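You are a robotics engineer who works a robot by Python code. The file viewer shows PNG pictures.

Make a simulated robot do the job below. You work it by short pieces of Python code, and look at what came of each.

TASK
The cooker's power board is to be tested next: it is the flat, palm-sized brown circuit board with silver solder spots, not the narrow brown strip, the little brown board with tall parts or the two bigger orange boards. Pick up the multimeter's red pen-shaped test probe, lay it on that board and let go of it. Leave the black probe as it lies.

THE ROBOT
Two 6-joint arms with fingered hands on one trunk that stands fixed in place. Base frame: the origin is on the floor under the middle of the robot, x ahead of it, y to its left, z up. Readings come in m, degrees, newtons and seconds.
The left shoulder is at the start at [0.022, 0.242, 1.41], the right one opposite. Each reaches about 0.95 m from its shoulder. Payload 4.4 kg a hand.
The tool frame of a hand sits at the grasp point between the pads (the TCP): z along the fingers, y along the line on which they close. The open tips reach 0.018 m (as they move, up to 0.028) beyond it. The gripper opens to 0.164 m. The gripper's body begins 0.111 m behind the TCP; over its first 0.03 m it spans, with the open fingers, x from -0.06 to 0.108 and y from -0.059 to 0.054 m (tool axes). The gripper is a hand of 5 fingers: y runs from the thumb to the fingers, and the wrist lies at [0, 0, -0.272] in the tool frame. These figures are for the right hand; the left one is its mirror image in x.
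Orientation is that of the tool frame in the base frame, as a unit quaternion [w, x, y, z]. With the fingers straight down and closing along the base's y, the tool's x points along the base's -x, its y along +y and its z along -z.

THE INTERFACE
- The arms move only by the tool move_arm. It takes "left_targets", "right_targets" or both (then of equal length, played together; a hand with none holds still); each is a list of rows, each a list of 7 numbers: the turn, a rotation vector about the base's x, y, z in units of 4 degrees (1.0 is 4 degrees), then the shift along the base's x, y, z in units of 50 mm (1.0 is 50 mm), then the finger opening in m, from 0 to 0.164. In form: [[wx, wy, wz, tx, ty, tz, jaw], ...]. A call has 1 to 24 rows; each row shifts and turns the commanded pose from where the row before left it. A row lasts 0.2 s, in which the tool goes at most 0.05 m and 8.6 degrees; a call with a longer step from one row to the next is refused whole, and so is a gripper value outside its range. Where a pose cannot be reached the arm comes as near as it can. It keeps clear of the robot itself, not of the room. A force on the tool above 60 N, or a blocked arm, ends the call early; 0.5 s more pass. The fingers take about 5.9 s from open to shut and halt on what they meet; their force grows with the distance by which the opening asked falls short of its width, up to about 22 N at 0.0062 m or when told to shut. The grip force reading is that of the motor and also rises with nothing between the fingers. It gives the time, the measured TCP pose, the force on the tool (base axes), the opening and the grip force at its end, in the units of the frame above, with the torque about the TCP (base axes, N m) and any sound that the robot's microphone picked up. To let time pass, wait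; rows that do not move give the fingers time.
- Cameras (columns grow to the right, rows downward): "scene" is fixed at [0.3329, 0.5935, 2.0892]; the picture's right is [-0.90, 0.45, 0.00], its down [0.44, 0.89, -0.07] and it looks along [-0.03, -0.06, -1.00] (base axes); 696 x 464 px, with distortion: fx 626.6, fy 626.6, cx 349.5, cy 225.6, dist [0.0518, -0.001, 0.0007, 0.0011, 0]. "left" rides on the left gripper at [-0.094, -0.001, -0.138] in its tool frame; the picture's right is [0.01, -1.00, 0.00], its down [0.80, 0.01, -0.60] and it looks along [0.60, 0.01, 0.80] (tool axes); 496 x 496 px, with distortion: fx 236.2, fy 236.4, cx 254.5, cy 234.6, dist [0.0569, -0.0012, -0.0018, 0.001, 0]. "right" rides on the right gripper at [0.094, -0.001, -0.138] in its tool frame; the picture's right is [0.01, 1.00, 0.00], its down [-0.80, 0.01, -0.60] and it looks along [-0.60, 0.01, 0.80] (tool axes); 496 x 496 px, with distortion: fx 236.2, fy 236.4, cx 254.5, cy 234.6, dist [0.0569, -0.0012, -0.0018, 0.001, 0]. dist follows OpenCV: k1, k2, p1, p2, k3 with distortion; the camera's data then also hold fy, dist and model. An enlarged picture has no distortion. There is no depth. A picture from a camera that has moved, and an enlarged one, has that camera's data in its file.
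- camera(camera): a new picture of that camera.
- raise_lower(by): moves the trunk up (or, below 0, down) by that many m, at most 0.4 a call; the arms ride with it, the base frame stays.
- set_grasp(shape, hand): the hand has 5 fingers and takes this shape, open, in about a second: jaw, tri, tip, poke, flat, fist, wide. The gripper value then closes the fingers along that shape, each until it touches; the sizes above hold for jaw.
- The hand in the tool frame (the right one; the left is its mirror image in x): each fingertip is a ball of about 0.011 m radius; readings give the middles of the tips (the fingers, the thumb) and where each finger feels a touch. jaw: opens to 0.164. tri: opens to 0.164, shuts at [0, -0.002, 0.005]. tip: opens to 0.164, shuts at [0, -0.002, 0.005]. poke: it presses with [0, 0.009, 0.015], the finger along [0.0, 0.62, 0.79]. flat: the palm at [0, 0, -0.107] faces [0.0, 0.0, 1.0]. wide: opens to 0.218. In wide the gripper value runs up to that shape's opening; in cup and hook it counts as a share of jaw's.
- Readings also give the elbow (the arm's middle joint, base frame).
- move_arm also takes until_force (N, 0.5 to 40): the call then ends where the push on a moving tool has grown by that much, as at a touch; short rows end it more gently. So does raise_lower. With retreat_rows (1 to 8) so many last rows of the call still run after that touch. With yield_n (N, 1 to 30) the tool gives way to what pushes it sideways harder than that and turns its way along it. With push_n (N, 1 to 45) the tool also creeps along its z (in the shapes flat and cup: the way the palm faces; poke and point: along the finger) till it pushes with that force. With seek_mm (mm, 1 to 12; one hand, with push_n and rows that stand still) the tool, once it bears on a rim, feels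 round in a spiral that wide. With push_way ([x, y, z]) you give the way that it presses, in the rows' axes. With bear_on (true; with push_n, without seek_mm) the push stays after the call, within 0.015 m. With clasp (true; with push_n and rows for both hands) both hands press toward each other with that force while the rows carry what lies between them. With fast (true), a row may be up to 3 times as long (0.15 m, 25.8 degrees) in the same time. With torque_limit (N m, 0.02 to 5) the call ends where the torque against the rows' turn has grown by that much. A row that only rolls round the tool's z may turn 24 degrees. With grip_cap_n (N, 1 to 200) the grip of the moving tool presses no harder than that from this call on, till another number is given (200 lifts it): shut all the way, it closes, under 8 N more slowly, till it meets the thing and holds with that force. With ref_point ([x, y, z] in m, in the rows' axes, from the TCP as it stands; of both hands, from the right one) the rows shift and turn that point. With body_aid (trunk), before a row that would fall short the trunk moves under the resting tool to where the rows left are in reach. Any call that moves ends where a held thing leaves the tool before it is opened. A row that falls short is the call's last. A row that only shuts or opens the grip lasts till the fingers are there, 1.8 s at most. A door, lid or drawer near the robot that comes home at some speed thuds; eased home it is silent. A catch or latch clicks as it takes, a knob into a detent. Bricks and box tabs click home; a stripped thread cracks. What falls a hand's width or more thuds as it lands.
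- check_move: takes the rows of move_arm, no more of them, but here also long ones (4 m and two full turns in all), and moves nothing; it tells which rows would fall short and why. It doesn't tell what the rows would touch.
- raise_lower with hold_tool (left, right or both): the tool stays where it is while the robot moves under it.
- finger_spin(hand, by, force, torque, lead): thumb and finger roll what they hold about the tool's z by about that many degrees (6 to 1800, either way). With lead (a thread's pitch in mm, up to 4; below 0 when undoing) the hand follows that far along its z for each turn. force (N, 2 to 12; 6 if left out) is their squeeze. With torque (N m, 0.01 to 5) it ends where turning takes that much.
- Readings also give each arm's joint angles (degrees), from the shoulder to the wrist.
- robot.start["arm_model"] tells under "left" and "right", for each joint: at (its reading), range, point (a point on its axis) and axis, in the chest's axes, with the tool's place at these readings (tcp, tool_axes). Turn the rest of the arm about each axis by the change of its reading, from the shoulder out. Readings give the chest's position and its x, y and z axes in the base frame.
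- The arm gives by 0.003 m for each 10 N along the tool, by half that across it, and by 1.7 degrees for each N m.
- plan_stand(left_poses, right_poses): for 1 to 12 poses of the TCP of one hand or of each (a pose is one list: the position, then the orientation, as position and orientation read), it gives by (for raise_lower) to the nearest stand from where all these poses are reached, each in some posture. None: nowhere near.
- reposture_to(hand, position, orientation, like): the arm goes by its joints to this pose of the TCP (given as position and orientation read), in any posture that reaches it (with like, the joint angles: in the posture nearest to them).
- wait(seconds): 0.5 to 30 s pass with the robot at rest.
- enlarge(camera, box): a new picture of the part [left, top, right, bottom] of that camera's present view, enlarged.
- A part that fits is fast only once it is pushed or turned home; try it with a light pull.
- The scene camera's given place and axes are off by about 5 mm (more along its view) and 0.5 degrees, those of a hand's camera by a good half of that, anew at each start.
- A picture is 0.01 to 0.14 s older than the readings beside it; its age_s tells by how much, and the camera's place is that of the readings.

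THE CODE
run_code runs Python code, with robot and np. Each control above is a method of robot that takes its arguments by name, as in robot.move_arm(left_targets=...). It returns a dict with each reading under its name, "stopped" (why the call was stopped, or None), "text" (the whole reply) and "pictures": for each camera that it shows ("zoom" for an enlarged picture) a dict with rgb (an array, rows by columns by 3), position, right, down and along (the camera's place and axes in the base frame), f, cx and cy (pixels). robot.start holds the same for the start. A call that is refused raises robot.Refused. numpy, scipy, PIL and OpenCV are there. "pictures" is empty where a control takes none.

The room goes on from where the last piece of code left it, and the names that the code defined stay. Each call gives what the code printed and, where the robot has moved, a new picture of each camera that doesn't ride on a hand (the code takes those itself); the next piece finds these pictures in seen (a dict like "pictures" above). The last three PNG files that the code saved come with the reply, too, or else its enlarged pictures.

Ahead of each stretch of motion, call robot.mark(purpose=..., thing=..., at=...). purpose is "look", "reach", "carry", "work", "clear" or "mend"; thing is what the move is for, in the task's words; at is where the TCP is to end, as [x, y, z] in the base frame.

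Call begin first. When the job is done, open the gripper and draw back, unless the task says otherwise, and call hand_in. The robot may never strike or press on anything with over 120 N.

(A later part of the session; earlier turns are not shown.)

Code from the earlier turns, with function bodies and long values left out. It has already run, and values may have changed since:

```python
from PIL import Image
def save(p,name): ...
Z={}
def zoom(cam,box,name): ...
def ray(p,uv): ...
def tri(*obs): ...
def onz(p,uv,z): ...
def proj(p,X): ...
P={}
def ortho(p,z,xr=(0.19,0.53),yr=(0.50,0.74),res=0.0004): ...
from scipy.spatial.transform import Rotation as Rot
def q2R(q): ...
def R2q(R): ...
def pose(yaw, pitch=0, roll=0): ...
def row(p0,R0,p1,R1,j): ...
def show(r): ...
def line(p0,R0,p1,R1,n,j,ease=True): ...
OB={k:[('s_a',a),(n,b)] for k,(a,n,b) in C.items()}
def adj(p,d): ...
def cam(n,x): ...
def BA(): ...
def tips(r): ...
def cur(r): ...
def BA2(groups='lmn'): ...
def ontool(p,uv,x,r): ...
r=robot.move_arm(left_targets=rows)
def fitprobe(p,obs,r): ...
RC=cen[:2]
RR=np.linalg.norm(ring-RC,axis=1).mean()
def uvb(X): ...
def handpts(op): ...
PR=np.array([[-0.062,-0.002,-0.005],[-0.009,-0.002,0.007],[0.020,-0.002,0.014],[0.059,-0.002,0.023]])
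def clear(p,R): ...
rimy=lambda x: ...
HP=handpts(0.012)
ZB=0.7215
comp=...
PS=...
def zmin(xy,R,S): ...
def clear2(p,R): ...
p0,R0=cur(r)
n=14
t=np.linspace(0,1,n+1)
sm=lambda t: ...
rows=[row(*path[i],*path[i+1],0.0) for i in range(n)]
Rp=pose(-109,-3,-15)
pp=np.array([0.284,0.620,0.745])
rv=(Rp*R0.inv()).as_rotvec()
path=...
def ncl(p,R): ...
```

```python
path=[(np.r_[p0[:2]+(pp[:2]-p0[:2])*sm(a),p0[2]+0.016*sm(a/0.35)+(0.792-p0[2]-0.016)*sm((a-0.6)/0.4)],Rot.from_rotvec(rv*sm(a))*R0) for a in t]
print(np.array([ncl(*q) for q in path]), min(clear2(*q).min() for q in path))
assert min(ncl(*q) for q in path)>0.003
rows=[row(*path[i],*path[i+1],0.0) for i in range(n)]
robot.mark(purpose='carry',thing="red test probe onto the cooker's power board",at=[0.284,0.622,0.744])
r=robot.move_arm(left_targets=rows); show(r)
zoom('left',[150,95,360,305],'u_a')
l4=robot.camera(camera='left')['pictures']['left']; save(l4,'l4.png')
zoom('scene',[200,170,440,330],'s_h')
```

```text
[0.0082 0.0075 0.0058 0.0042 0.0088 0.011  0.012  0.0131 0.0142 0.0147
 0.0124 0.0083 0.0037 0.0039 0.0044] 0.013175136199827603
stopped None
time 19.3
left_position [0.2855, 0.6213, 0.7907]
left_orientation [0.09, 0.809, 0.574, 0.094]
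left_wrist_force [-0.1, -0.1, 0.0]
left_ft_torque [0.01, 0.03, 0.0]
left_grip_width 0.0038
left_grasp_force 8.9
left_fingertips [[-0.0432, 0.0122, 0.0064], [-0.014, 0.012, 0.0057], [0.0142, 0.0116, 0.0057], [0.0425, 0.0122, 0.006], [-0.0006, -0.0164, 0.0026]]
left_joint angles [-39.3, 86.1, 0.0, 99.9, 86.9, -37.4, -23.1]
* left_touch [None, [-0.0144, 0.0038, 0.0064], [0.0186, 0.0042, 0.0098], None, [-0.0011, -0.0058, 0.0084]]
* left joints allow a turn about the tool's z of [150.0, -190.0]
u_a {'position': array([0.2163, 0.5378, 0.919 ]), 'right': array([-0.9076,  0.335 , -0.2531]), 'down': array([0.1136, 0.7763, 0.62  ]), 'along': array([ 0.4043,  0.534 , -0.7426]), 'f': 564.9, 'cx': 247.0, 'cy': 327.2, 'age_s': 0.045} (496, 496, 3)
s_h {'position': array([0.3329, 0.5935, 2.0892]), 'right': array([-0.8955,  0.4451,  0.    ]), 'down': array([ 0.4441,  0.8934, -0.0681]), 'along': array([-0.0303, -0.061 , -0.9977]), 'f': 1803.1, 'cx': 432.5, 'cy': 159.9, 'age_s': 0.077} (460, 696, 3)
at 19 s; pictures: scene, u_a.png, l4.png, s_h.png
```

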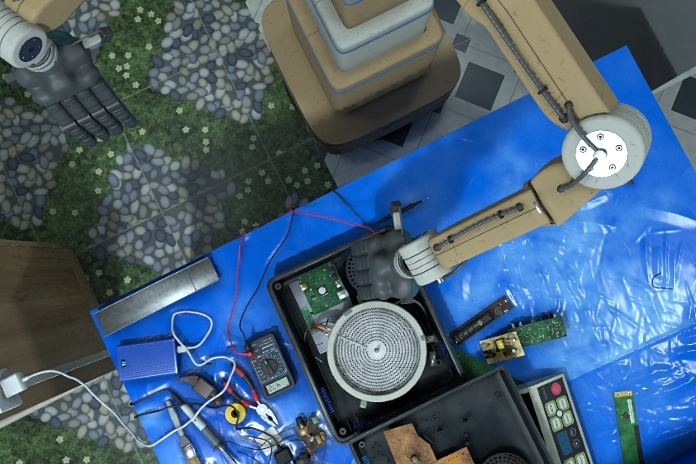

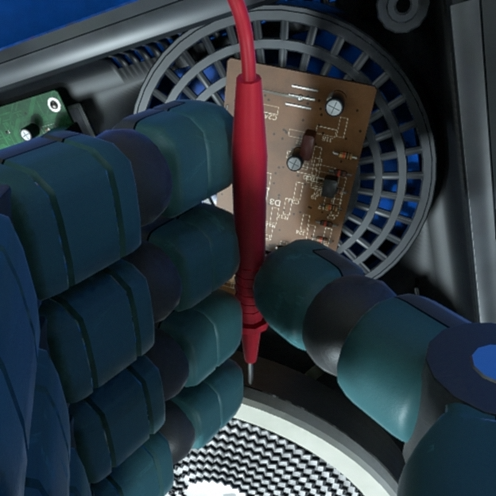

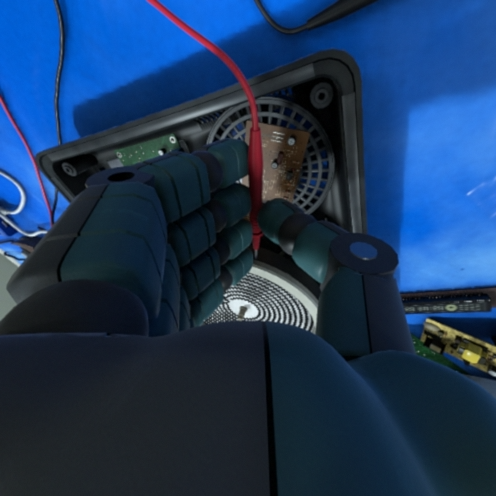

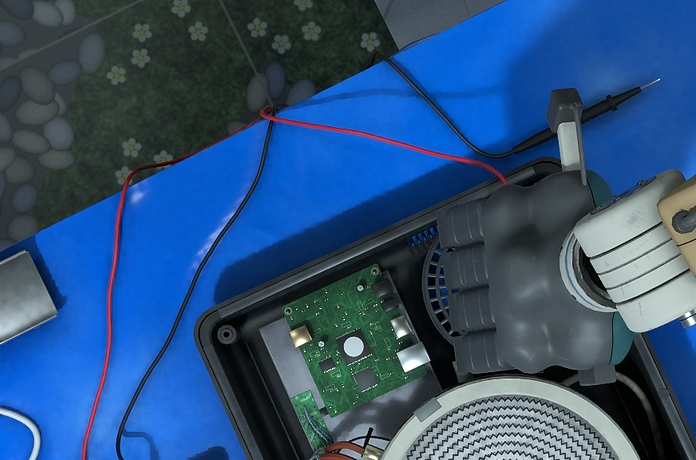

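```python
r_u=r
for k,nn,uv in [('b1','u_a',(229,58)),('b2','u_a',(378,86)),('c1','u_a',(333,107)),('c2','u_a',(293,164)),('hole2','u_a',(54,104)),('boss1','u_a',(400,3)),
 ('b1','t_c',(231,100)),('b2','t_c',(341,154)),('c1','t_c',(319,164)),('c2','t_c',(259.5,208)),('boss1','t_c',(436,90))]:
    OB[k].append((nn,uv))
cx_=BA2('lmntu')
zoom('left',[215,235,305,325],'u_b')
zoom('scene',[260,180,440,300],'s_i')
```

```text
cost 13.250473048279705 [[-0.0007 -0.      0.0061 -0.0003 -0.0012  0.0038]
 [ 0.0008 -0.0003 -0.001  -0.0038  0.0014 -0.0016]
 [-0.      0.0001 -0.0001 -0.0014  0.0009  0.0004]
 [ 0.0003 -0.0003 -0.0004  0.0013  0.0025  0.0007]
 [-0.0004  0.0002  0.0004 -0.0017 -0.0029 -0.0016]
 [ 0.     -0.0001  0.     -0.      0.0003 -0.0007]
 [ 0.0001  0.0001  0.      0.0001 -0.0001  0.0006]]
hole1 [0.4421 0.5621 0.7113] [0.0011 0.0012 0.003 ]
hole2 [0.3702 0.5647 0.7108] [0.0012 0.0012 0.0027]
cap [0.4305 0.5955 0.7192] [0.0011 0.0013 0.003 ]
chip [0.4099 0.6083 0.7124] [0.0012 0.0013 0.0029]
tip [0.401  0.6621 0.7094] [0.0013 0.0014 0.0028]
front [0.4003 0.6473 0.7157] [0.0012 0.0014 0.0027]
collar [0.3988 0.6246 0.7229] [0.0012 0.0013 0.0028]
rear [0.3947 0.5457 0.7531] [0.0011 0.0011 0.0031]
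screw [0.3438 0.6584 0.7437] [0.0014 0.0014 0.0029]
b1 [0.2887 0.5677 0.7194] [0.0014 0.0013 0.0025]
b2 [0.2425 0.5908 0.719 ] [0.0015 0.0014 0.0025]
b3 [0.2883 0.6835 0.7197] [0.0015 0.0015 0.0029]
b4 [0.3347 0.6599 0.7203] [0.0014 0.0014 0.0029]
c1 [0.2563 0.5908 0.7289] [0.0014 0.0014 0.0025]
c2 [0.2751 0.6063 0.7288] [0.0014 0.0013 0.0025]
c3 [0.2825 0.6633 0.7286] [0.0015 0.0015 0.0029]
c4 [0.2933 0.6721 0.7291] [0.0015 0.0015 0.0029]
c5 [0.3059 0.6547 0.7275] [0.0014 0.0014 0.0029]
relay [0.3165 0.6452 0.7266] [0.0014 0.0014 0.0029]
gold [0.4419 0.5831 0.7191] [0.0011 0.0013 0.0035]
eth [0.3727 0.6356 0.7222] [0.0013 0.0014 0.0029]
usb [0.3706 0.6109 0.7158] [0.0013 0.0013 0.003 ]
blk1 [0.3711 0.5923 0.7177] [0.0012 0.0013 0.003 ]
blk2 [0.3702 0.5789 0.7193] [0.0012 0.0012 0.0031]
ic [0.2938 0.6475 0.7217] [0.0015 0.0014 0.0029]
clipA [0.388  0.6779 0.7719] [0.0013 0.0014 0.0026]
clipB [0.3696 0.6753 0.7711] [0.0013 0.0014 0.0026]
boss1 [0.2294 0.5661 0.7384] [0.0015 0.0014 0.0025]
u_b {'position': array([0.2163, 0.5378, 0.919 ]), 'right': array([-0.9076,  0.335 , -0.2531]), 'down': array([0.1136, 0.7763, 0.62  ]), 'along': array([ 0.4043,  0.534 , -0.7426]), 'f': 1304.6, 'cx': 218.0, 'cy': -1.2, 'age_s': 0.045} (496, 496, 3)
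s_i {'position': array([0.3329, 0.5935, 2.0892]), 'right': array([-0.8955,  0.4451,  0.    ]), 'down': array([ 0.4441,  0.8934, -0.0681]), 'along': array([-0.0303, -0.061 , -0.9977]), 'f': 2402.4, 'cx': 346.1, 'cy': 174.9, 'age_s': 0.077} (460, 696, 3)
at 19 s; pictures: u_b.png, s_i.png
```

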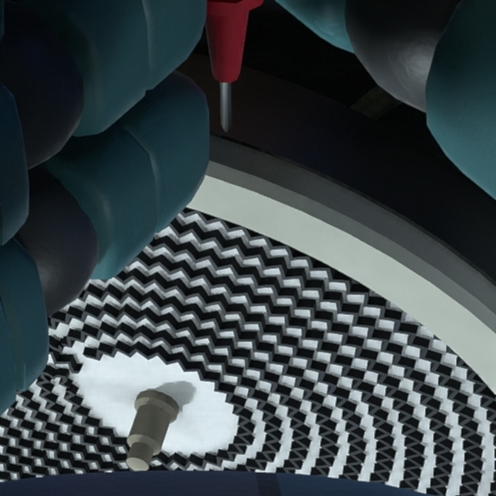

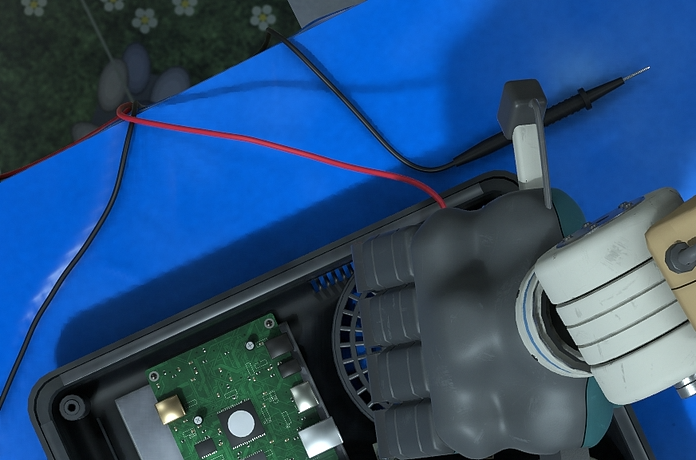

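```python
p0,R0=cur(r)
print(clear2(np.r_[p0[:2],0.743],R0),ncl(np.r_[p0[:2],0.76],R0))
rows=line(p0,R0,[0.2842,0.6218,0.7415],pose(-107.5,-3,-15),14,0.0)
r=robot.move_arm(left_targets=rows,until_force=2.5); show(r)
print(tips(r)); p1,R1=cur(r); print(p1+R1.apply(PR),uvb(p1+R1.apply(PR)))
zoom('left',[150,95,360,305],'v_a')
l5=robot.camera(camera='left')['pictures']['left']; save(l5,'l5.png')
zoom('scene',[260,180,440,300],'s_j')
```

```text
[0.0041 0.005  0.0058 0.0047] 0.002655612439029398
stopped stopped in row 12 (left hand): the force on the tool changed by as much as was asked; the commanded pose now lies on the row's line, as far along as the tool got
time 22.3
left_position [0.2811, 0.6205, 0.753]
left_orientation [0.092, 0.801, 0.583, 0.098]
left_wrist_force [0.6, 0.4, -0.7]
left_ft_torque [0.02, 0.01, 0.05]
left_grip_width 0.0037
left_grasp_force 9.5
left_fingertips [[-0.0432, 0.0122, 0.0064], [-0.014, 0.012, 0.0057], [0.0142, 0.0116, 0.0057], [0.0425, 0.0122, 0.006], [-0.0006, -0.0164, 0.0026]]
left_joint angles [-33.3, 74.4, 0.0, 96.6, 77.4, -43.7, -23.9]
* left_touch [None, [-0.0135, 0.0031, 0.0069], [0.0163, 0.004, 0.011], None, [-0.0016, -0.0057, 0.0077]]
* left joints allow a turn about the tool's z of [140.0, -190.0]
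* stopped in row 12 (left hand) the force on the tool changed by as much as was asked; the commanded pose now lies on the row's line, as far along as the tool got
[[0.281  0.5754 0.7479]
 [0.2894 0.6033 0.75  ]
 [0.2975 0.6303 0.7512]
 [0.3066 0.6571 0.7525]
 [0.2666 0.6248 0.7462]]
[[0.2593 0.5622 0.7542]
 [0.2784 0.6123 0.7453]
 [0.289  0.6397 0.74  ]
 [0.3031 0.6765 0.7332]] [[ 0.002  -0.0699]
 [-0.0031 -0.0165]
 [-0.0058  0.0127]
 [-0.0095  0.052 ]]
v_a {'position': array([0.2166, 0.5358, 0.8795]), 'right': array([-0.9119,  0.3164, -0.2613]), 'down': array([0.0922, 0.7784, 0.621 ]), 'along': array([ 0.3999,  0.5422, -0.739 ]), 'f': 564.9, 'cx': 247.0, 'cy': 327.2, 'age_s': 0.037} (496, 496, 3)
s_j {'position': array([0.3329, 0.5935, 2.0892]), 'right': array([-0.8955,  0.4451,  0.    ]), 'down': array([ 0.4441,  0.8934, -0.0681]), 'along': array([-0.0303, -0.061 , -0.9977]), 'f': 2402.4, 'cx': 346.1, 'cy': 174.9, 'age_s': 0.068} (460, 696, 3)
at 22 s; pictures: scene, v_a.png, l5.png, s_j.png
```

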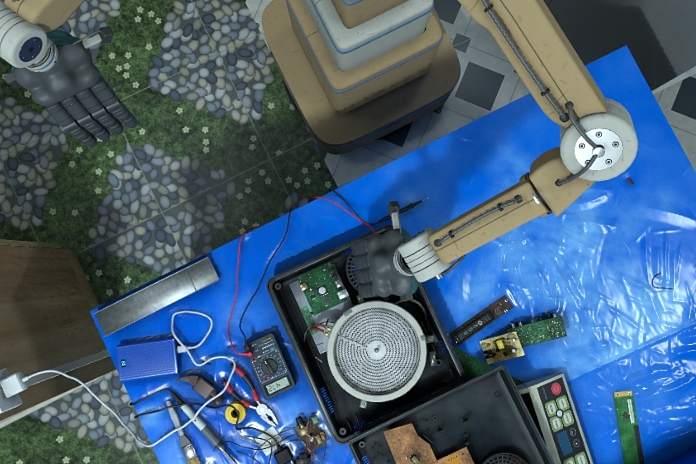

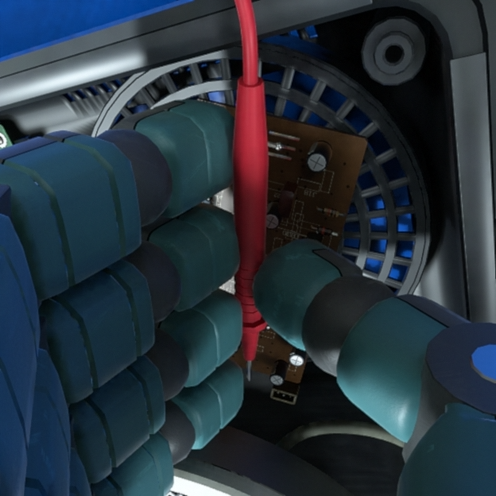

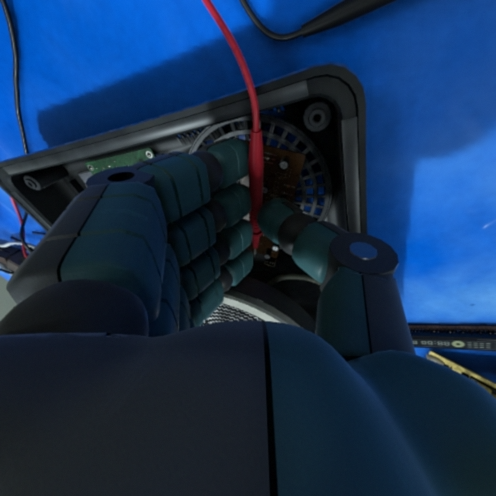

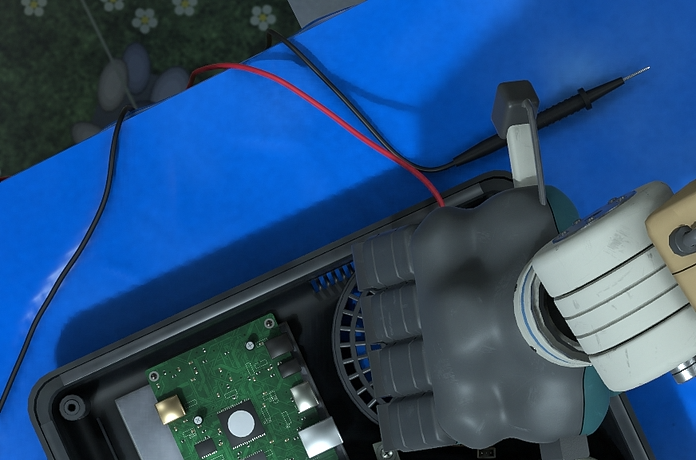

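```python
r=robot.wait(seconds=0.6); show(r)
def bright(name,g=0.55):
    im=np.asarray(Z[name]['rgb']).astype(np.uint8); Image.fromarray((255*(im/255.)**g).astype(np.uint8)).resize((im.shape[1]*3//2,im.shape[0]*3//2)).save(name+'.png')
zoom('left',[205,190,325,310],'v_b'); bright('v_b')
zoom('left',[260,130,460,330],'v_c'); bright('v_c')
zoom('scene',[335,255,455,335],'s_k'); bright('s_k',0.7)
```

```text
stopped None
time 23.1
left_position [0.2809, 0.6207, 0.7529]
left_orientation [0.092, 0.801, 0.583, 0.099]
left_wrist_force [0.3, -0.9, 0.6]
left_ft_torque [0.0, 0.03, 0.01]
left_grip_width 0.0037
left_grasp_force 9.1
left_fingertips [[-0.0432, 0.0122, 0.0064], [-0.014, 0.012, 0.0057], [0.0142, 0.0116, 0.0057], [0.0425, 0.0122, 0.006], [-0.0006, -0.0164, 0.0026]]
left_joint angles [-33.3, 74.3, 0.0, 96.6, 77.4, -43.7, -24.0]
* left_mean force [0.15, -0.05, 0.15]
* left_touch [None, [-0.0134, 0.0026, 0.0073], [0.0168, 0.0039, 0.011], None, [-0.0006, -0.0049, 0.008]]
* right_mean force [-0.32, -0.06, 0.25]
v_b {'position': array([0.2166, 0.5362, 0.8792]), 'right': array([-0.912 ,  0.3165, -0.2611]), 'down': array([0.0923, 0.7783, 0.6211]), 'along': array([ 0.3998,  0.5423, -0.739 ]), 'f': 980.4, 'cx': 205.1, 'cy': 184.5, 'age_s': 0.039} (496, 496, 3)
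v_c {'position': array([0.2166, 0.5362, 0.8792]), 'right': array([-0.912 ,  0.3165, -0.2611]), 'down': array([0.0923, 0.7783, 0.6211]), 'along': array([ 0.3998,  0.5423, -0.739 ]), 'f': 592.2, 'cx': -6.2, 'cy': 258.5, 'age_s': 0.039} (496, 496, 3)
s_k {'position': array([0.3329, 0.5935, 2.0892]), 'right': array([-0.8955,  0.4451,  0.    ]), 'down': array([ 0.4441,  0.8934, -0.0681]), 'along': array([-0.0303, -0.061 , -0.9977]), 'f': 3606.1, 'cx': 86.7, 'cy': -168.8, 'age_s': 0.07} (460, 696, 3)
at 23 s; pictures: scene, v_b.png, v_c.png, s_k.png
```

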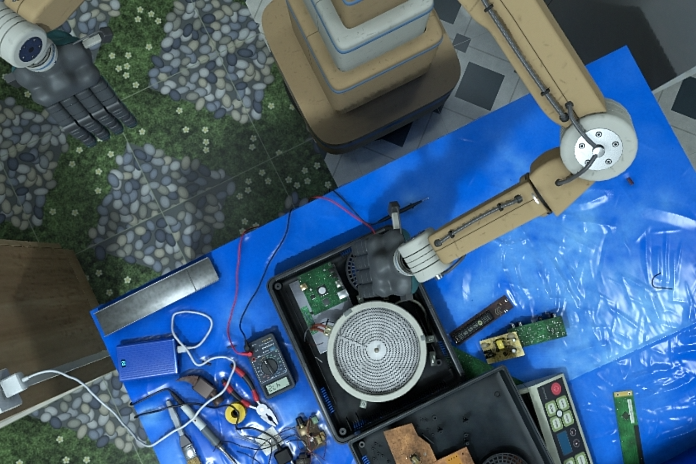

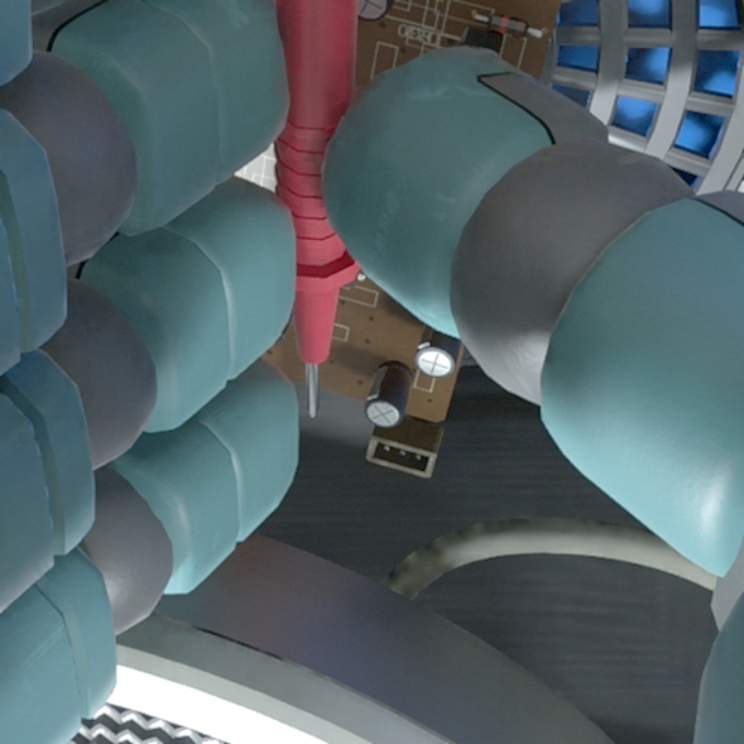

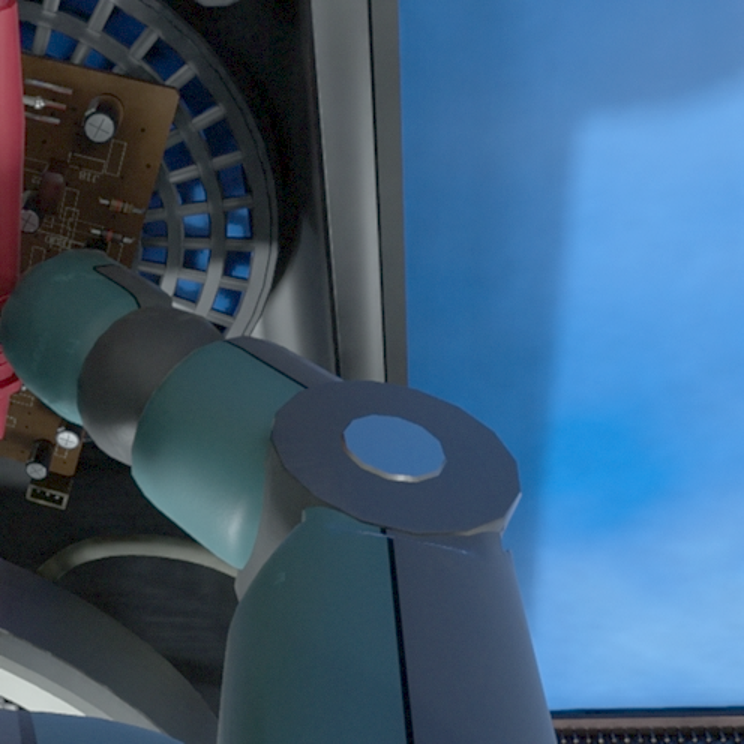

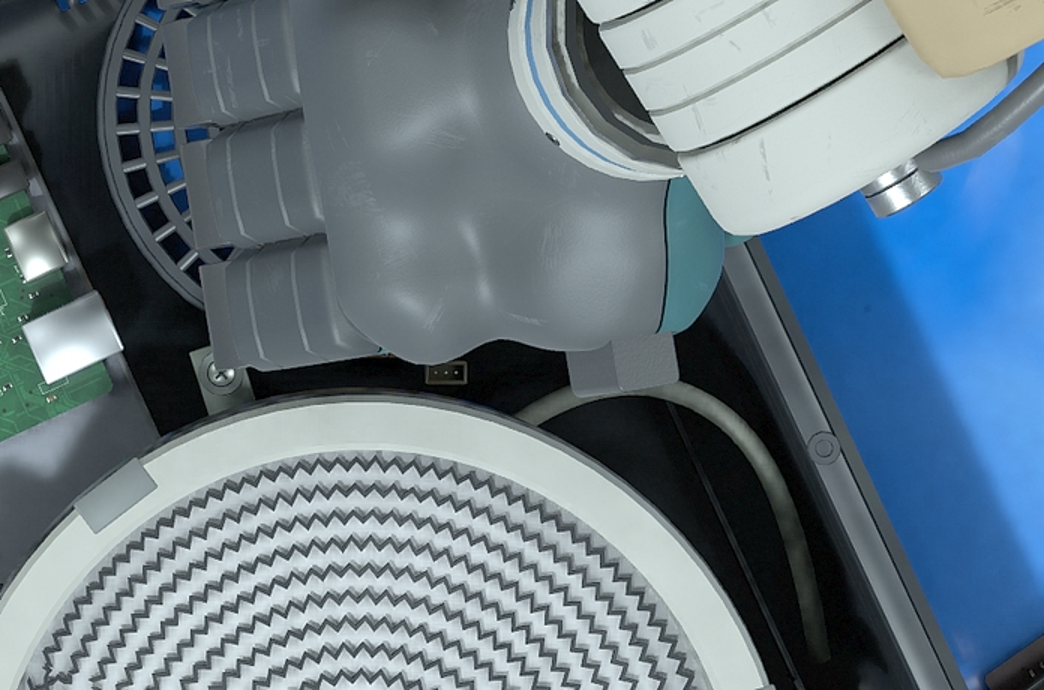

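```python
p0,R0=cur(r)
rows=line(p0,R0,[0.2843,0.6225,0.742],R0,6,0.0)
r=robot.move_arm(left_targets=rows,until_force=3.5); show(r)
print(tips(r)); p1,R1=cur(r); print(p1+R1.apply(PR),uvb(p1+R1.apply(PR)),clear2(p1,R1))
zoom('left',[150,95,360,305],'w_a'); bright('w_a',0.65)
```

```text
stopped stopped in row 4 (left hand): the force on the tool changed by as much as was asked; the commanded pose now lies on the row's line, as far along as the tool got
time 24.3
left_position [0.2835, 0.6202, 0.7504]
left_orientation [0.092, 0.801, 0.583, 0.099]
left_wrist_force [0.8, -0.1, -0.4]
left_ft_torque [-0.01, 0.05, -0.01]
left_grip_width 0.0038
left_grasp_force 9.4
left_fingertips [[-0.0432, 0.0122, 0.0064], [-0.014, 0.012, 0.0057], [0.0142, 0.0116, 0.0057], [0.0425, 0.0122, 0.006], [-0.0006, -0.0164, 0.0026]]
left_joint angles [-32.9, 73.9, 0.0, 96.4, 77.1, -44.0, -24.1]
* left_touch [None, [-0.0141, 0.003, 0.007], [0.0168, 0.0041, 0.0122], None, [-0.0017, -0.0079, 0.0075]]
* left joints allow a turn about the tool's z of [140.0, -190.0]
* stopped in row 4 (left hand) the force on the tool changed by as much as was asked; the commanded pose now lies on the row's line, as far along as the tool got
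[[0.2834 0.5752 0.7452]
 [0.2918 0.603  0.7473]
 [0.2999 0.63   0.7487]
 [0.309  0.6568 0.75  ]
 [0.269  0.6245 0.7436]]
[[0.2617 0.5619 0.7515]
 [0.2808 0.612  0.7427]
 [0.2914 0.6394 0.7374]
 [0.3055 0.6763 0.7307]] [[ 0.0043 -0.0691]
 [-0.0008 -0.0157]
 [-0.0035  0.0135]
 [-0.0072  0.0528]] [0.0053 0.0109 0.0065 0.0072]
w_a {'position': array([0.2164, 0.5355, 0.8786]), 'right': array([-0.9115,  0.3165, -0.2627]), 'down': array([0.0912, 0.7785, 0.6211]), 'along': array([ 0.401 ,  0.5422, -0.7384]), 'f': 564.9, 'cx': 247.0, 'cy': 327.2, 'age_s': 0.029} (496, 496, 3)
at 24 s; pictures: scene, w_a.png
```

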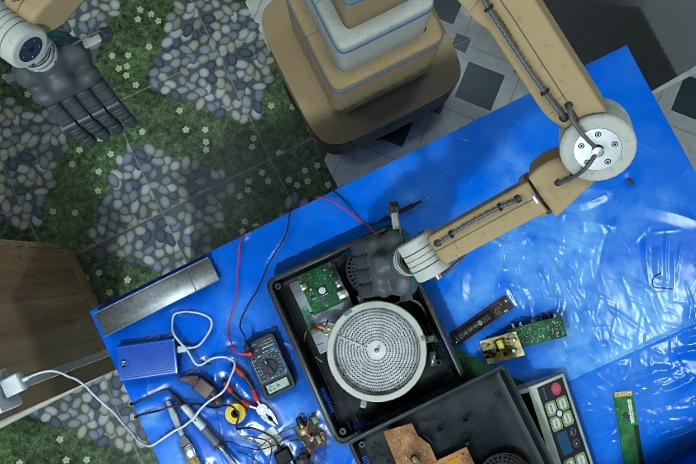

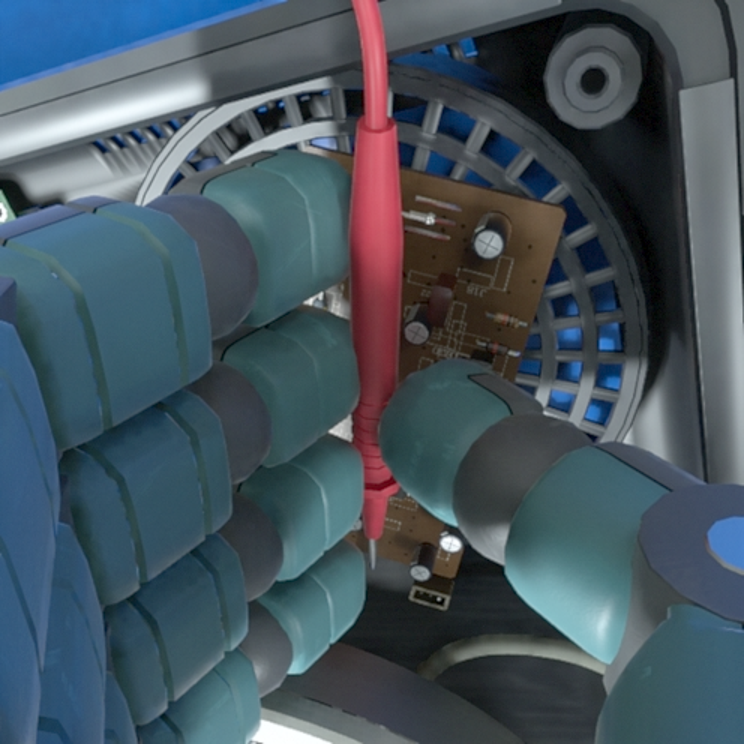

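```python
r_w=r
robot.mark(purpose='clear',thing="red test probe on the cooker's power board",at=[0.272,0.615,0.87])
rows=[[0,0,0,0,0,0.0007/0.05,0.017],[0,0,0,0,0,0.0007/0.05,0.017],[0,0,0,0,0,0,0.017],[0,0,0,0,0,0,0.017]]
r=robot.move_arm(left_targets=rows); show(r)
zoom('left',[150,95,360,305],'x_a'); bright('x_a',0.65)
```

```text
stopped None
time 26.2
left_position [0.2822, 0.6211, 0.7521]
left_orientation [0.092, 0.801, 0.583, 0.099]
left_wrist_force [0.7, -1.0, 2.6]
left_ft_torque [-0.01, 0.06, 0.0]
left_grip_width 0.0208
left_grasp_force 0.1
left_fingertips [[-0.0428, 0.0199, 0.006], [-0.0127, 0.0201, 0.0058], [0.0138, 0.0203, 0.0061], [0.043, 0.0198, 0.0061], [0.0003, -0.0254, 0.0035]]
left_joint angles [-33.0, 74.3, 0.0, 96.4, 77.6, -43.9, -24.1]
* left_mean force [0.84, -0.52, 2.55]
* left_touch [None, None, None, None, [-0.0032, -0.029, 0.0175]]
* right_mean force [0.31, 0.03, -0.35]
* left joints allow a turn about the tool's z of [140.0, -190.0]
x_a {'position': array([0.2184, 0.5349, 0.8802]), 'right': array([-0.9112,  0.3189, -0.261 ]), 'down': array([0.0938, 0.7772, 0.6223]), 'along': array([ 0.4013,  0.5425, -0.738 ]), 'f': 564.9, 'cx': 247.0, 'cy': 327.2, 'age_s': 0.017} (496, 496, 3)
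at 26 s; pictures: scene, x_a.png
```

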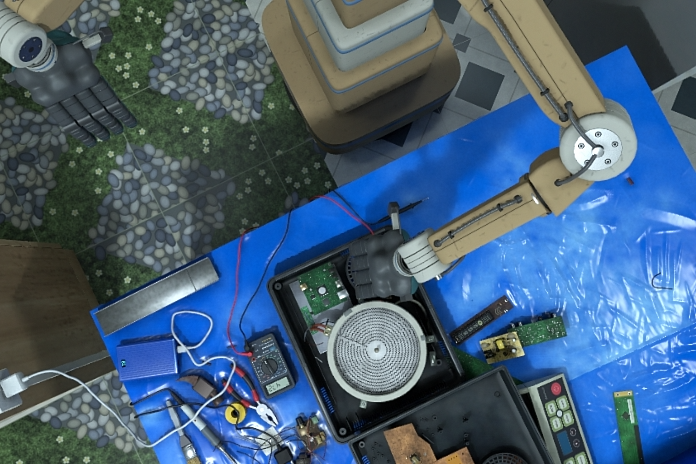

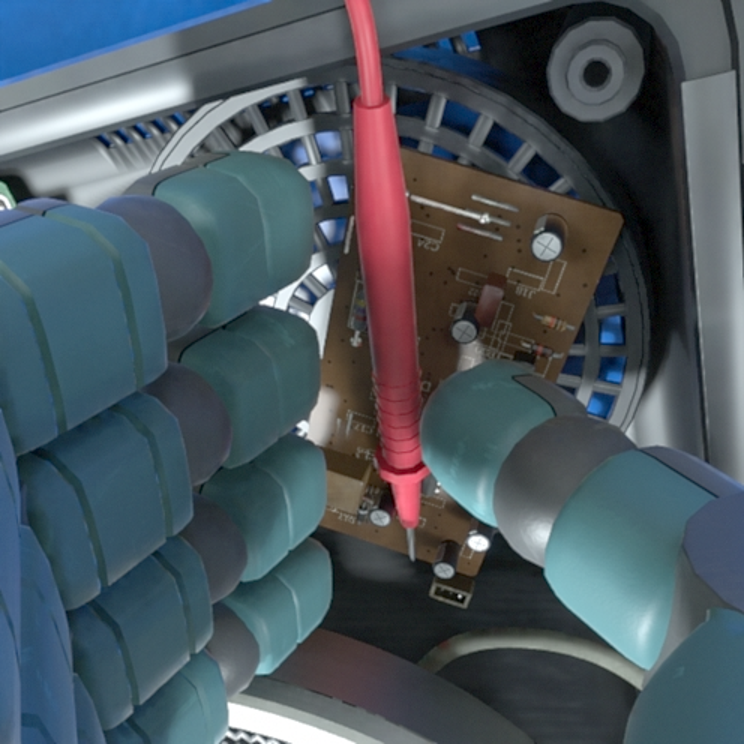

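```python
p0,R0=cur(r)
tgt=p0+[-0.02,0.0,0.125]
robot.mark(purpose='clear',thing="red test probe on the cooker's power board",at=[float(a) for a in tgt])
rows=line(p0,R0,tgt,R0,12,[0.021]*3+list(np.linspace(0.026,0.06,9)))
r=robot.move_arm(left_targets=rows); show(r)
l6=robot.camera(camera='left')['pictures']['left']; save(l6,'l6.png')
c=proj(l6,[0.28,0.618,0.73]); print(c)
zoom('left',[int(c[0]-55),int(c[1]-55),int(c[0]+55),int(c[1]+55)],'y_a'); bright('y_a',0.7)
zoom('scene',[260,180,440,300],'s_l')
```

```text
stopped None
time 28.1
left_position [0.2738, 0.6236, 0.8176]
left_orientation [0.093, 0.802, 0.582, 0.098]
left_wrist_force [-0.1, 0.4, -0.5]
left_ft_torque [-0.02, -0.01, 0.01]
left_grip_width 0.038
left_grasp_force 0.0
left_fingertips [[-0.0434, 0.0299, 0.0069], [-0.0142, 0.0299, 0.0075], [0.0136, 0.0303, 0.0073], [0.0431, 0.0306, 0.0068], [0.0004, -0.0346, 0.0034]]
left_joint angles [-60.0, 110.4, 0.0, 102.5, 121.2, -12.7, -37.5]
* left hand out of reach, approached as far as the arm can row 7 (row 7: the arm can't take that pose from this posture; short by 0.008 m and 0.0 degrees)
* left joints allow a turn about the tool's z of [140.0, -230.0]
[271.7008 167.5987]
y_a {'position': array([0.2088, 0.5383, 0.9451]), 'right': array([-0.9118,  0.3159, -0.2623]), 'down': array([0.0913, 0.7787, 0.6207]), 'along': array([ 0.4002,  0.542 , -0.739 ]), 'f': 1070.2, 'cx': 174.1, 'cy': 548.9, 'age_s': 0.033} (496, 496, 3)
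s_l {'position': array([0.3329, 0.5935, 2.0892]), 'right': array([-0.8955,  0.4451,  0.    ]), 'down': array([ 0.4441,  0.8934, -0.0681]), 'along': array([-0.0303, -0.061 , -0.9977]), 'f': 2402.4, 'cx': 346.1, 'cy': 174.9, 'age_s': 0.097} (460, 696, 3)
at 28 s; pictures: scene, l6.png, y_a.png, s_l.png
```

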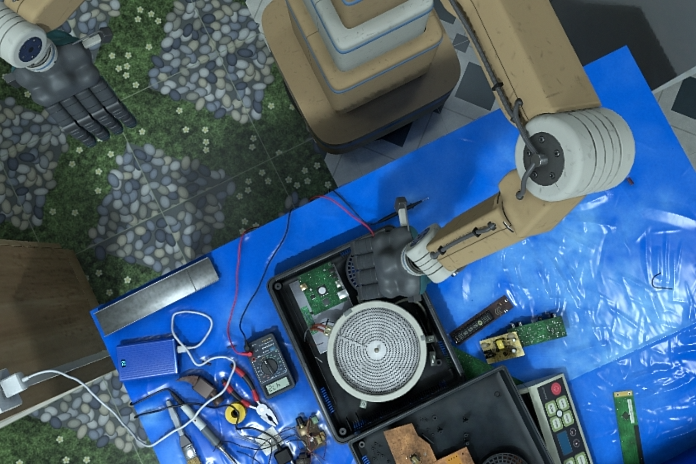

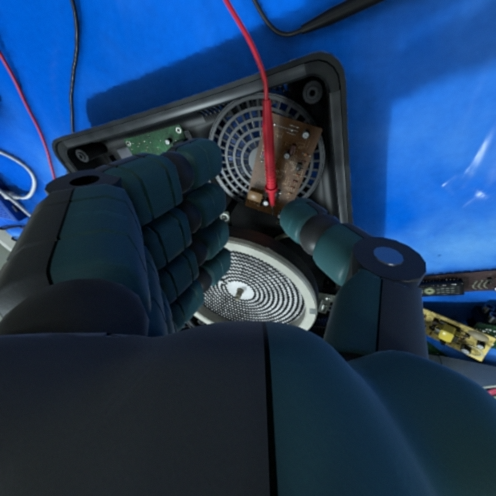

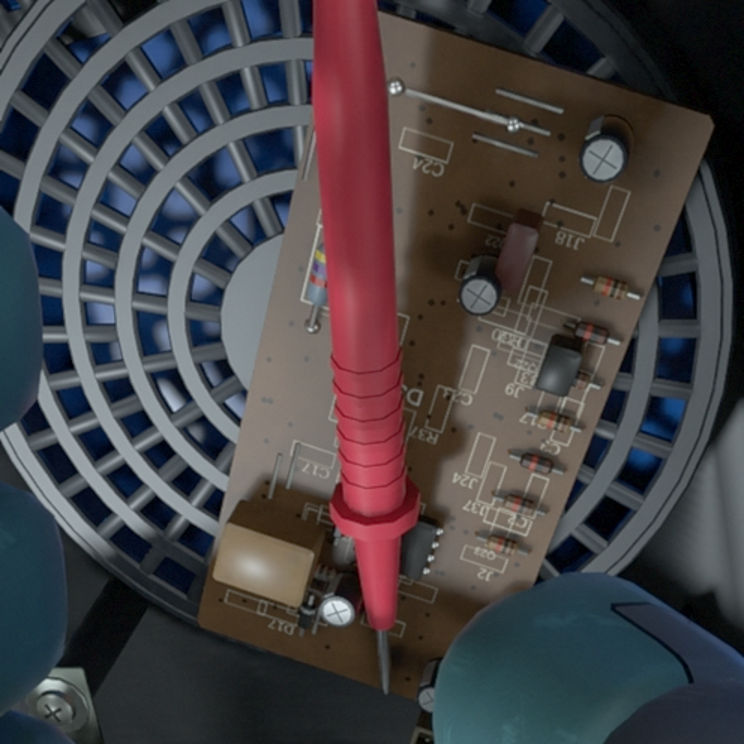

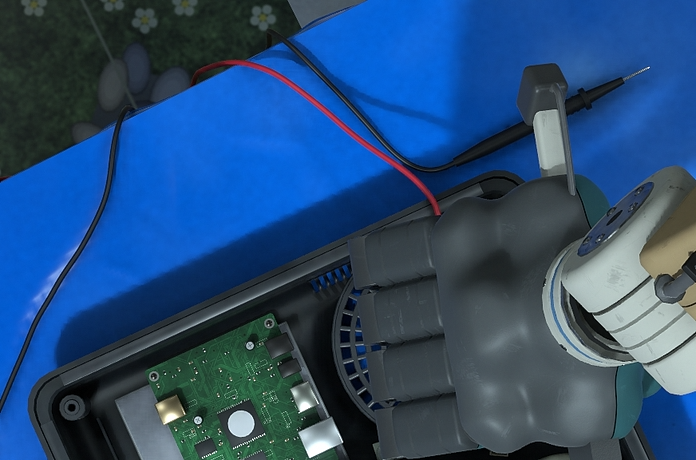

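```python
r_y=r
zoom('left',[205,85,345,225],'y_b')
p0,R0=cur(r)
tgt=np.array([0.40,0.50,0.90]); Rt=pose(-93,0,0)
n=18; t=np.linspace(0,1,n+1); rv=(Rt*R0.inv()).as_rotvec()
path=[(p0+(tgt-p0)*sm(a),Rot.from_rotvec(rv*sm(a/0.8))*R0) for a in t]
print([round(clear2(*q).min(),3) for q in path])
rows=[row(*path[i],*path[i+1],0.164) for i in range(n)]
ck=robot.check_move(left_targets=rows)['text']; print(ck)
if ck.startswith('every row'):
    robot.mark(purpose='clear',thing="red test probe on the cooker's power board",at=[float(a) for a in tgt])
    r=robot.move_arm(left_targets=rows); show(r)
    zoom('scene',[318,218,438,318],'s_m'); bright('s_m',0.8)
```

```text
y_b {'position': array([0.2088, 0.5383, 0.9451]), 'right': array([-0.9118,  0.3159, -0.2623]), 'down': array([0.0913, 0.7787, 0.6207]), 'along': array([ 0.4002,  0.542 , -0.739 ]), 'f': 842.8, 'cx': 176.0, 'cy': 524.9, 'age_s': 0.033} (496, 496, 3)
[np.float64(0.035), np.float64(0.036), np.float64(0.038), np.float64(0.042), np.float64(0.046), np.float64(0.053), np.float64(0.06), np.float64(0.068), np.float64(0.078), np.float64(0.089), np.float64(0.096), np.float64(0.103), np.float64(0.11), np.float64(0.116), np.float64(0.121), np.float64(0.125), np.float64(0.128), np.float64(0.13), np.float64(0.131)]
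every row is in reach
left fingertips at the last pose, as now bent (base frame): [[0.426, 0.454, 0.897], [0.428, 0.483, 0.897], [0.429, 0.511, 0.898], [0.43, 0.54, 0.898], [0.364, 0.5, 0.902]]
stopped None
time 32.0
left_position [0.3983, 0.4983, 0.9051]
left_orientation [-0.002, 0.725, 0.689, 0.002]
left_wrist_force [0.2, 0.3, -0.7]
left_ft_torque [0.01, 0.02, 0.02]
left_grip_width 0.1639
left_grasp_force 0.1
left_fingertips [[-0.0426, 0.0933, 0.0059], [-0.0142, 0.0936, 0.0065], [0.0131, 0.0931, 0.0063], [0.043, 0.0935, 0.0059], [-0.0004, -0.0967, 0.0034]]
left_joint angles [5.3, 66.3, 0.0, 107.8, 67.9, -101.0, 15.1]
* left joints allow a turn about the tool's z of [180.0, -150.0]
s_m {'position': array([0.3329, 0.5935, 2.0892]), 'right': array([-0.8955,  0.4451,  0.    ]), 'down': array([ 0.4441,  0.8934, -0.0681]), 'along': array([-0.0303, -0.061 , -0.9977]), 'f': 2886.1, 'cx': 216.8, 'cy': 34.8, 'age_s': 0.111} (460, 696, 3)
at 32 s; pictures: scene, y_b.png, s_m.png
```

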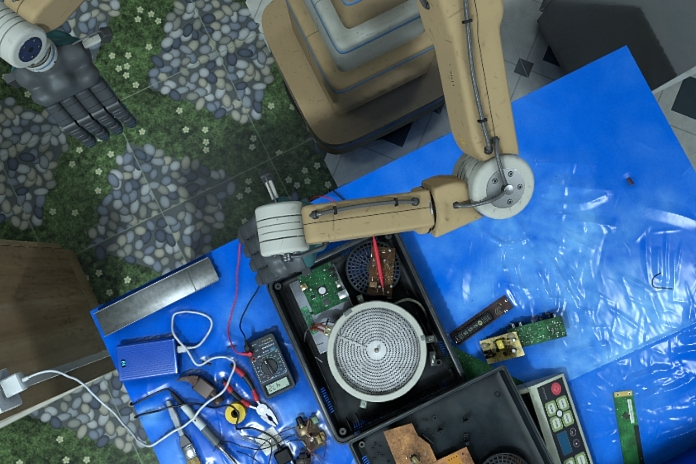

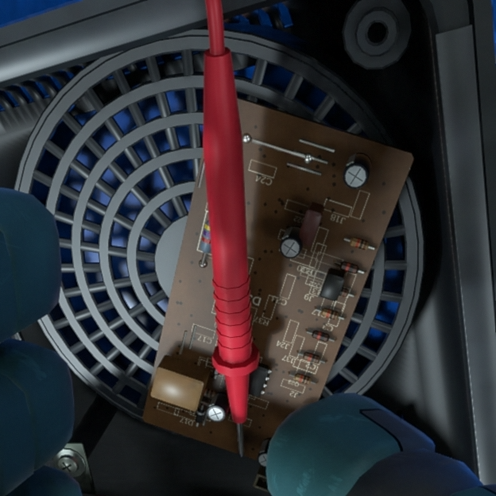

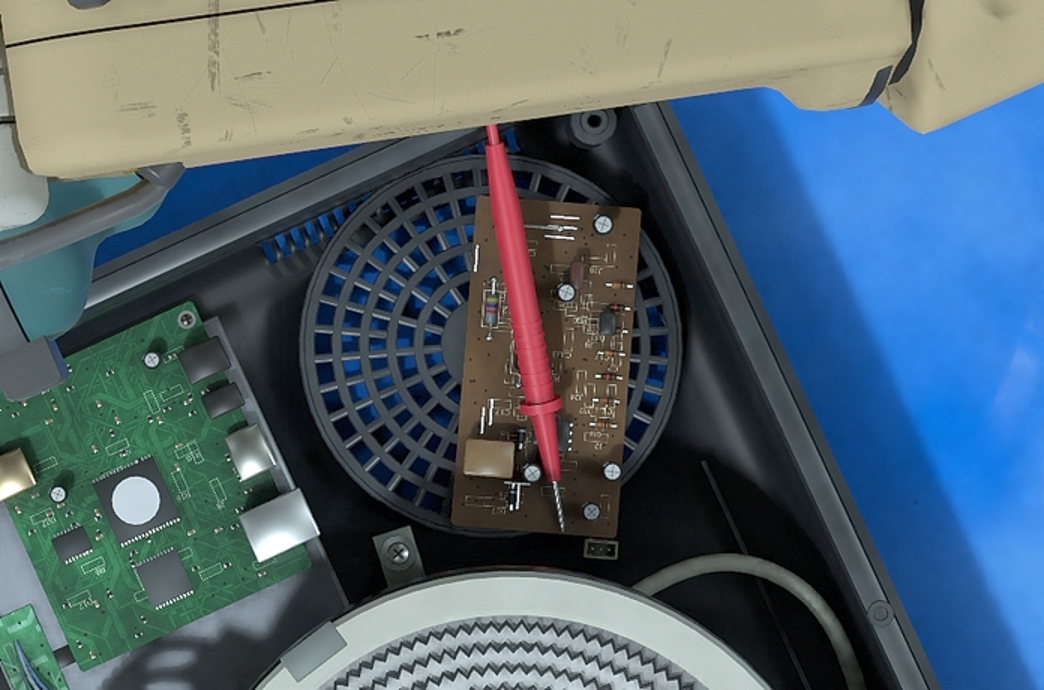

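```python
r=robot.wait(seconds=3)
zoom('scene',[318,218,438,318],'s_n')
def redc(n):
    a=np.asarray(Z[n]['rgb']).astype(int); m=(a[...,0]>150)&(a[...,0]>a[...,1]*2); return np.argwhere(m).mean(0),m.sum()
print(redc('s_m'),redc('s_n'))
sm_,yb=cam('s_m',cx_),cam('y_b',cx_)
for k,a,b in (('rear',(494,143),(217,52)),('collar',(541,405),(236,359)),('front',(554,480),(239,421)),('tip',(562,531),(242,457)),('b2',(642,208),(414,154)),('b4',(451,524),(142,421)),('c1',(602,224),(356,176)),('c5',(531,472),(216,413))):
    X,e=tri((sm_,np.array(a)/1.5),(yb,b)); print(k,X,np.round(e,4),'was',P[k])
l7=robot.camera(camera='left')['pictures']['left']; save(l7,'l7.png')
c=proj(l7,[0.28,0.6,0.73]); print(c)
zoom('left',[int(c[0]-90),max(0,int(c[1]-120)),int(c[0]+90),max(0,int(c[1]-120))+180],'z_a'); bright('z_a',0.7)
```

```text
s_n {'position': array([0.3329, 0.5935, 2.0892]), 'right': array([-0.8955,  0.4451,  0.    ]), 'down': array([ 0.4441,  0.8934, -0.0681]), 'along': array([-0.0303, -0.061 , -0.9977]), 'f': 2886.1, 'cx': 216.8, 'cy': 34.8, 'age_s': 0.119} (460, 696, 3)
(array([198.5454, 347.1318]), np.int64(3049)) (array([198.5386, 347.1239]), np.int64(3043))
rear [0.2607 0.5595 0.7542] [0. 0.] was [0.3947 0.5457 0.7531]
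collar [0.2836 0.6379 0.734 ] [0.0004 0.0004] was [0.3988 0.6246 0.7229]
front [0.2903 0.6607 0.7294] [0.0004 0.0004] was [0.4003 0.6473 0.7157]
tip [0.2949 0.6763 0.7251] [0.0002 0.0002] was [0.401  0.6621 0.7094]
b2 [0.2276 0.5973 0.7262] [0.0009 0.0009] was [0.2425 0.5908 0.719 ]
b4 [0.3249 0.6588 0.7234] [0.0003 0.0003] was [0.3347 0.6599 0.7203]
c1 [0.2411 0.5964 0.7342] [0.0003 0.0003] was [0.2563 0.5908 0.7289]
c5 [0.2956 0.6552 0.7322] [0.0003 0.0003] was [0.3059 0.6547 0.7275]
[335.8655 209.4352]
z_a {'position': array([0.3915, 0.4038, 1.0419]), 'right': array([-0.9979,  0.0639, -0.    ]), 'down': array([0.0509, 0.7951, 0.6044]), 'along': array([ 0.0386,  0.6031, -0.7967]), 'f': 663.8, 'cx': 28.7, 'cy': 399.2, 'age_s': 0.021} (496, 496, 3)
at 35 s; pictures: scene, s_n.png, l7.png, z_a.png
```

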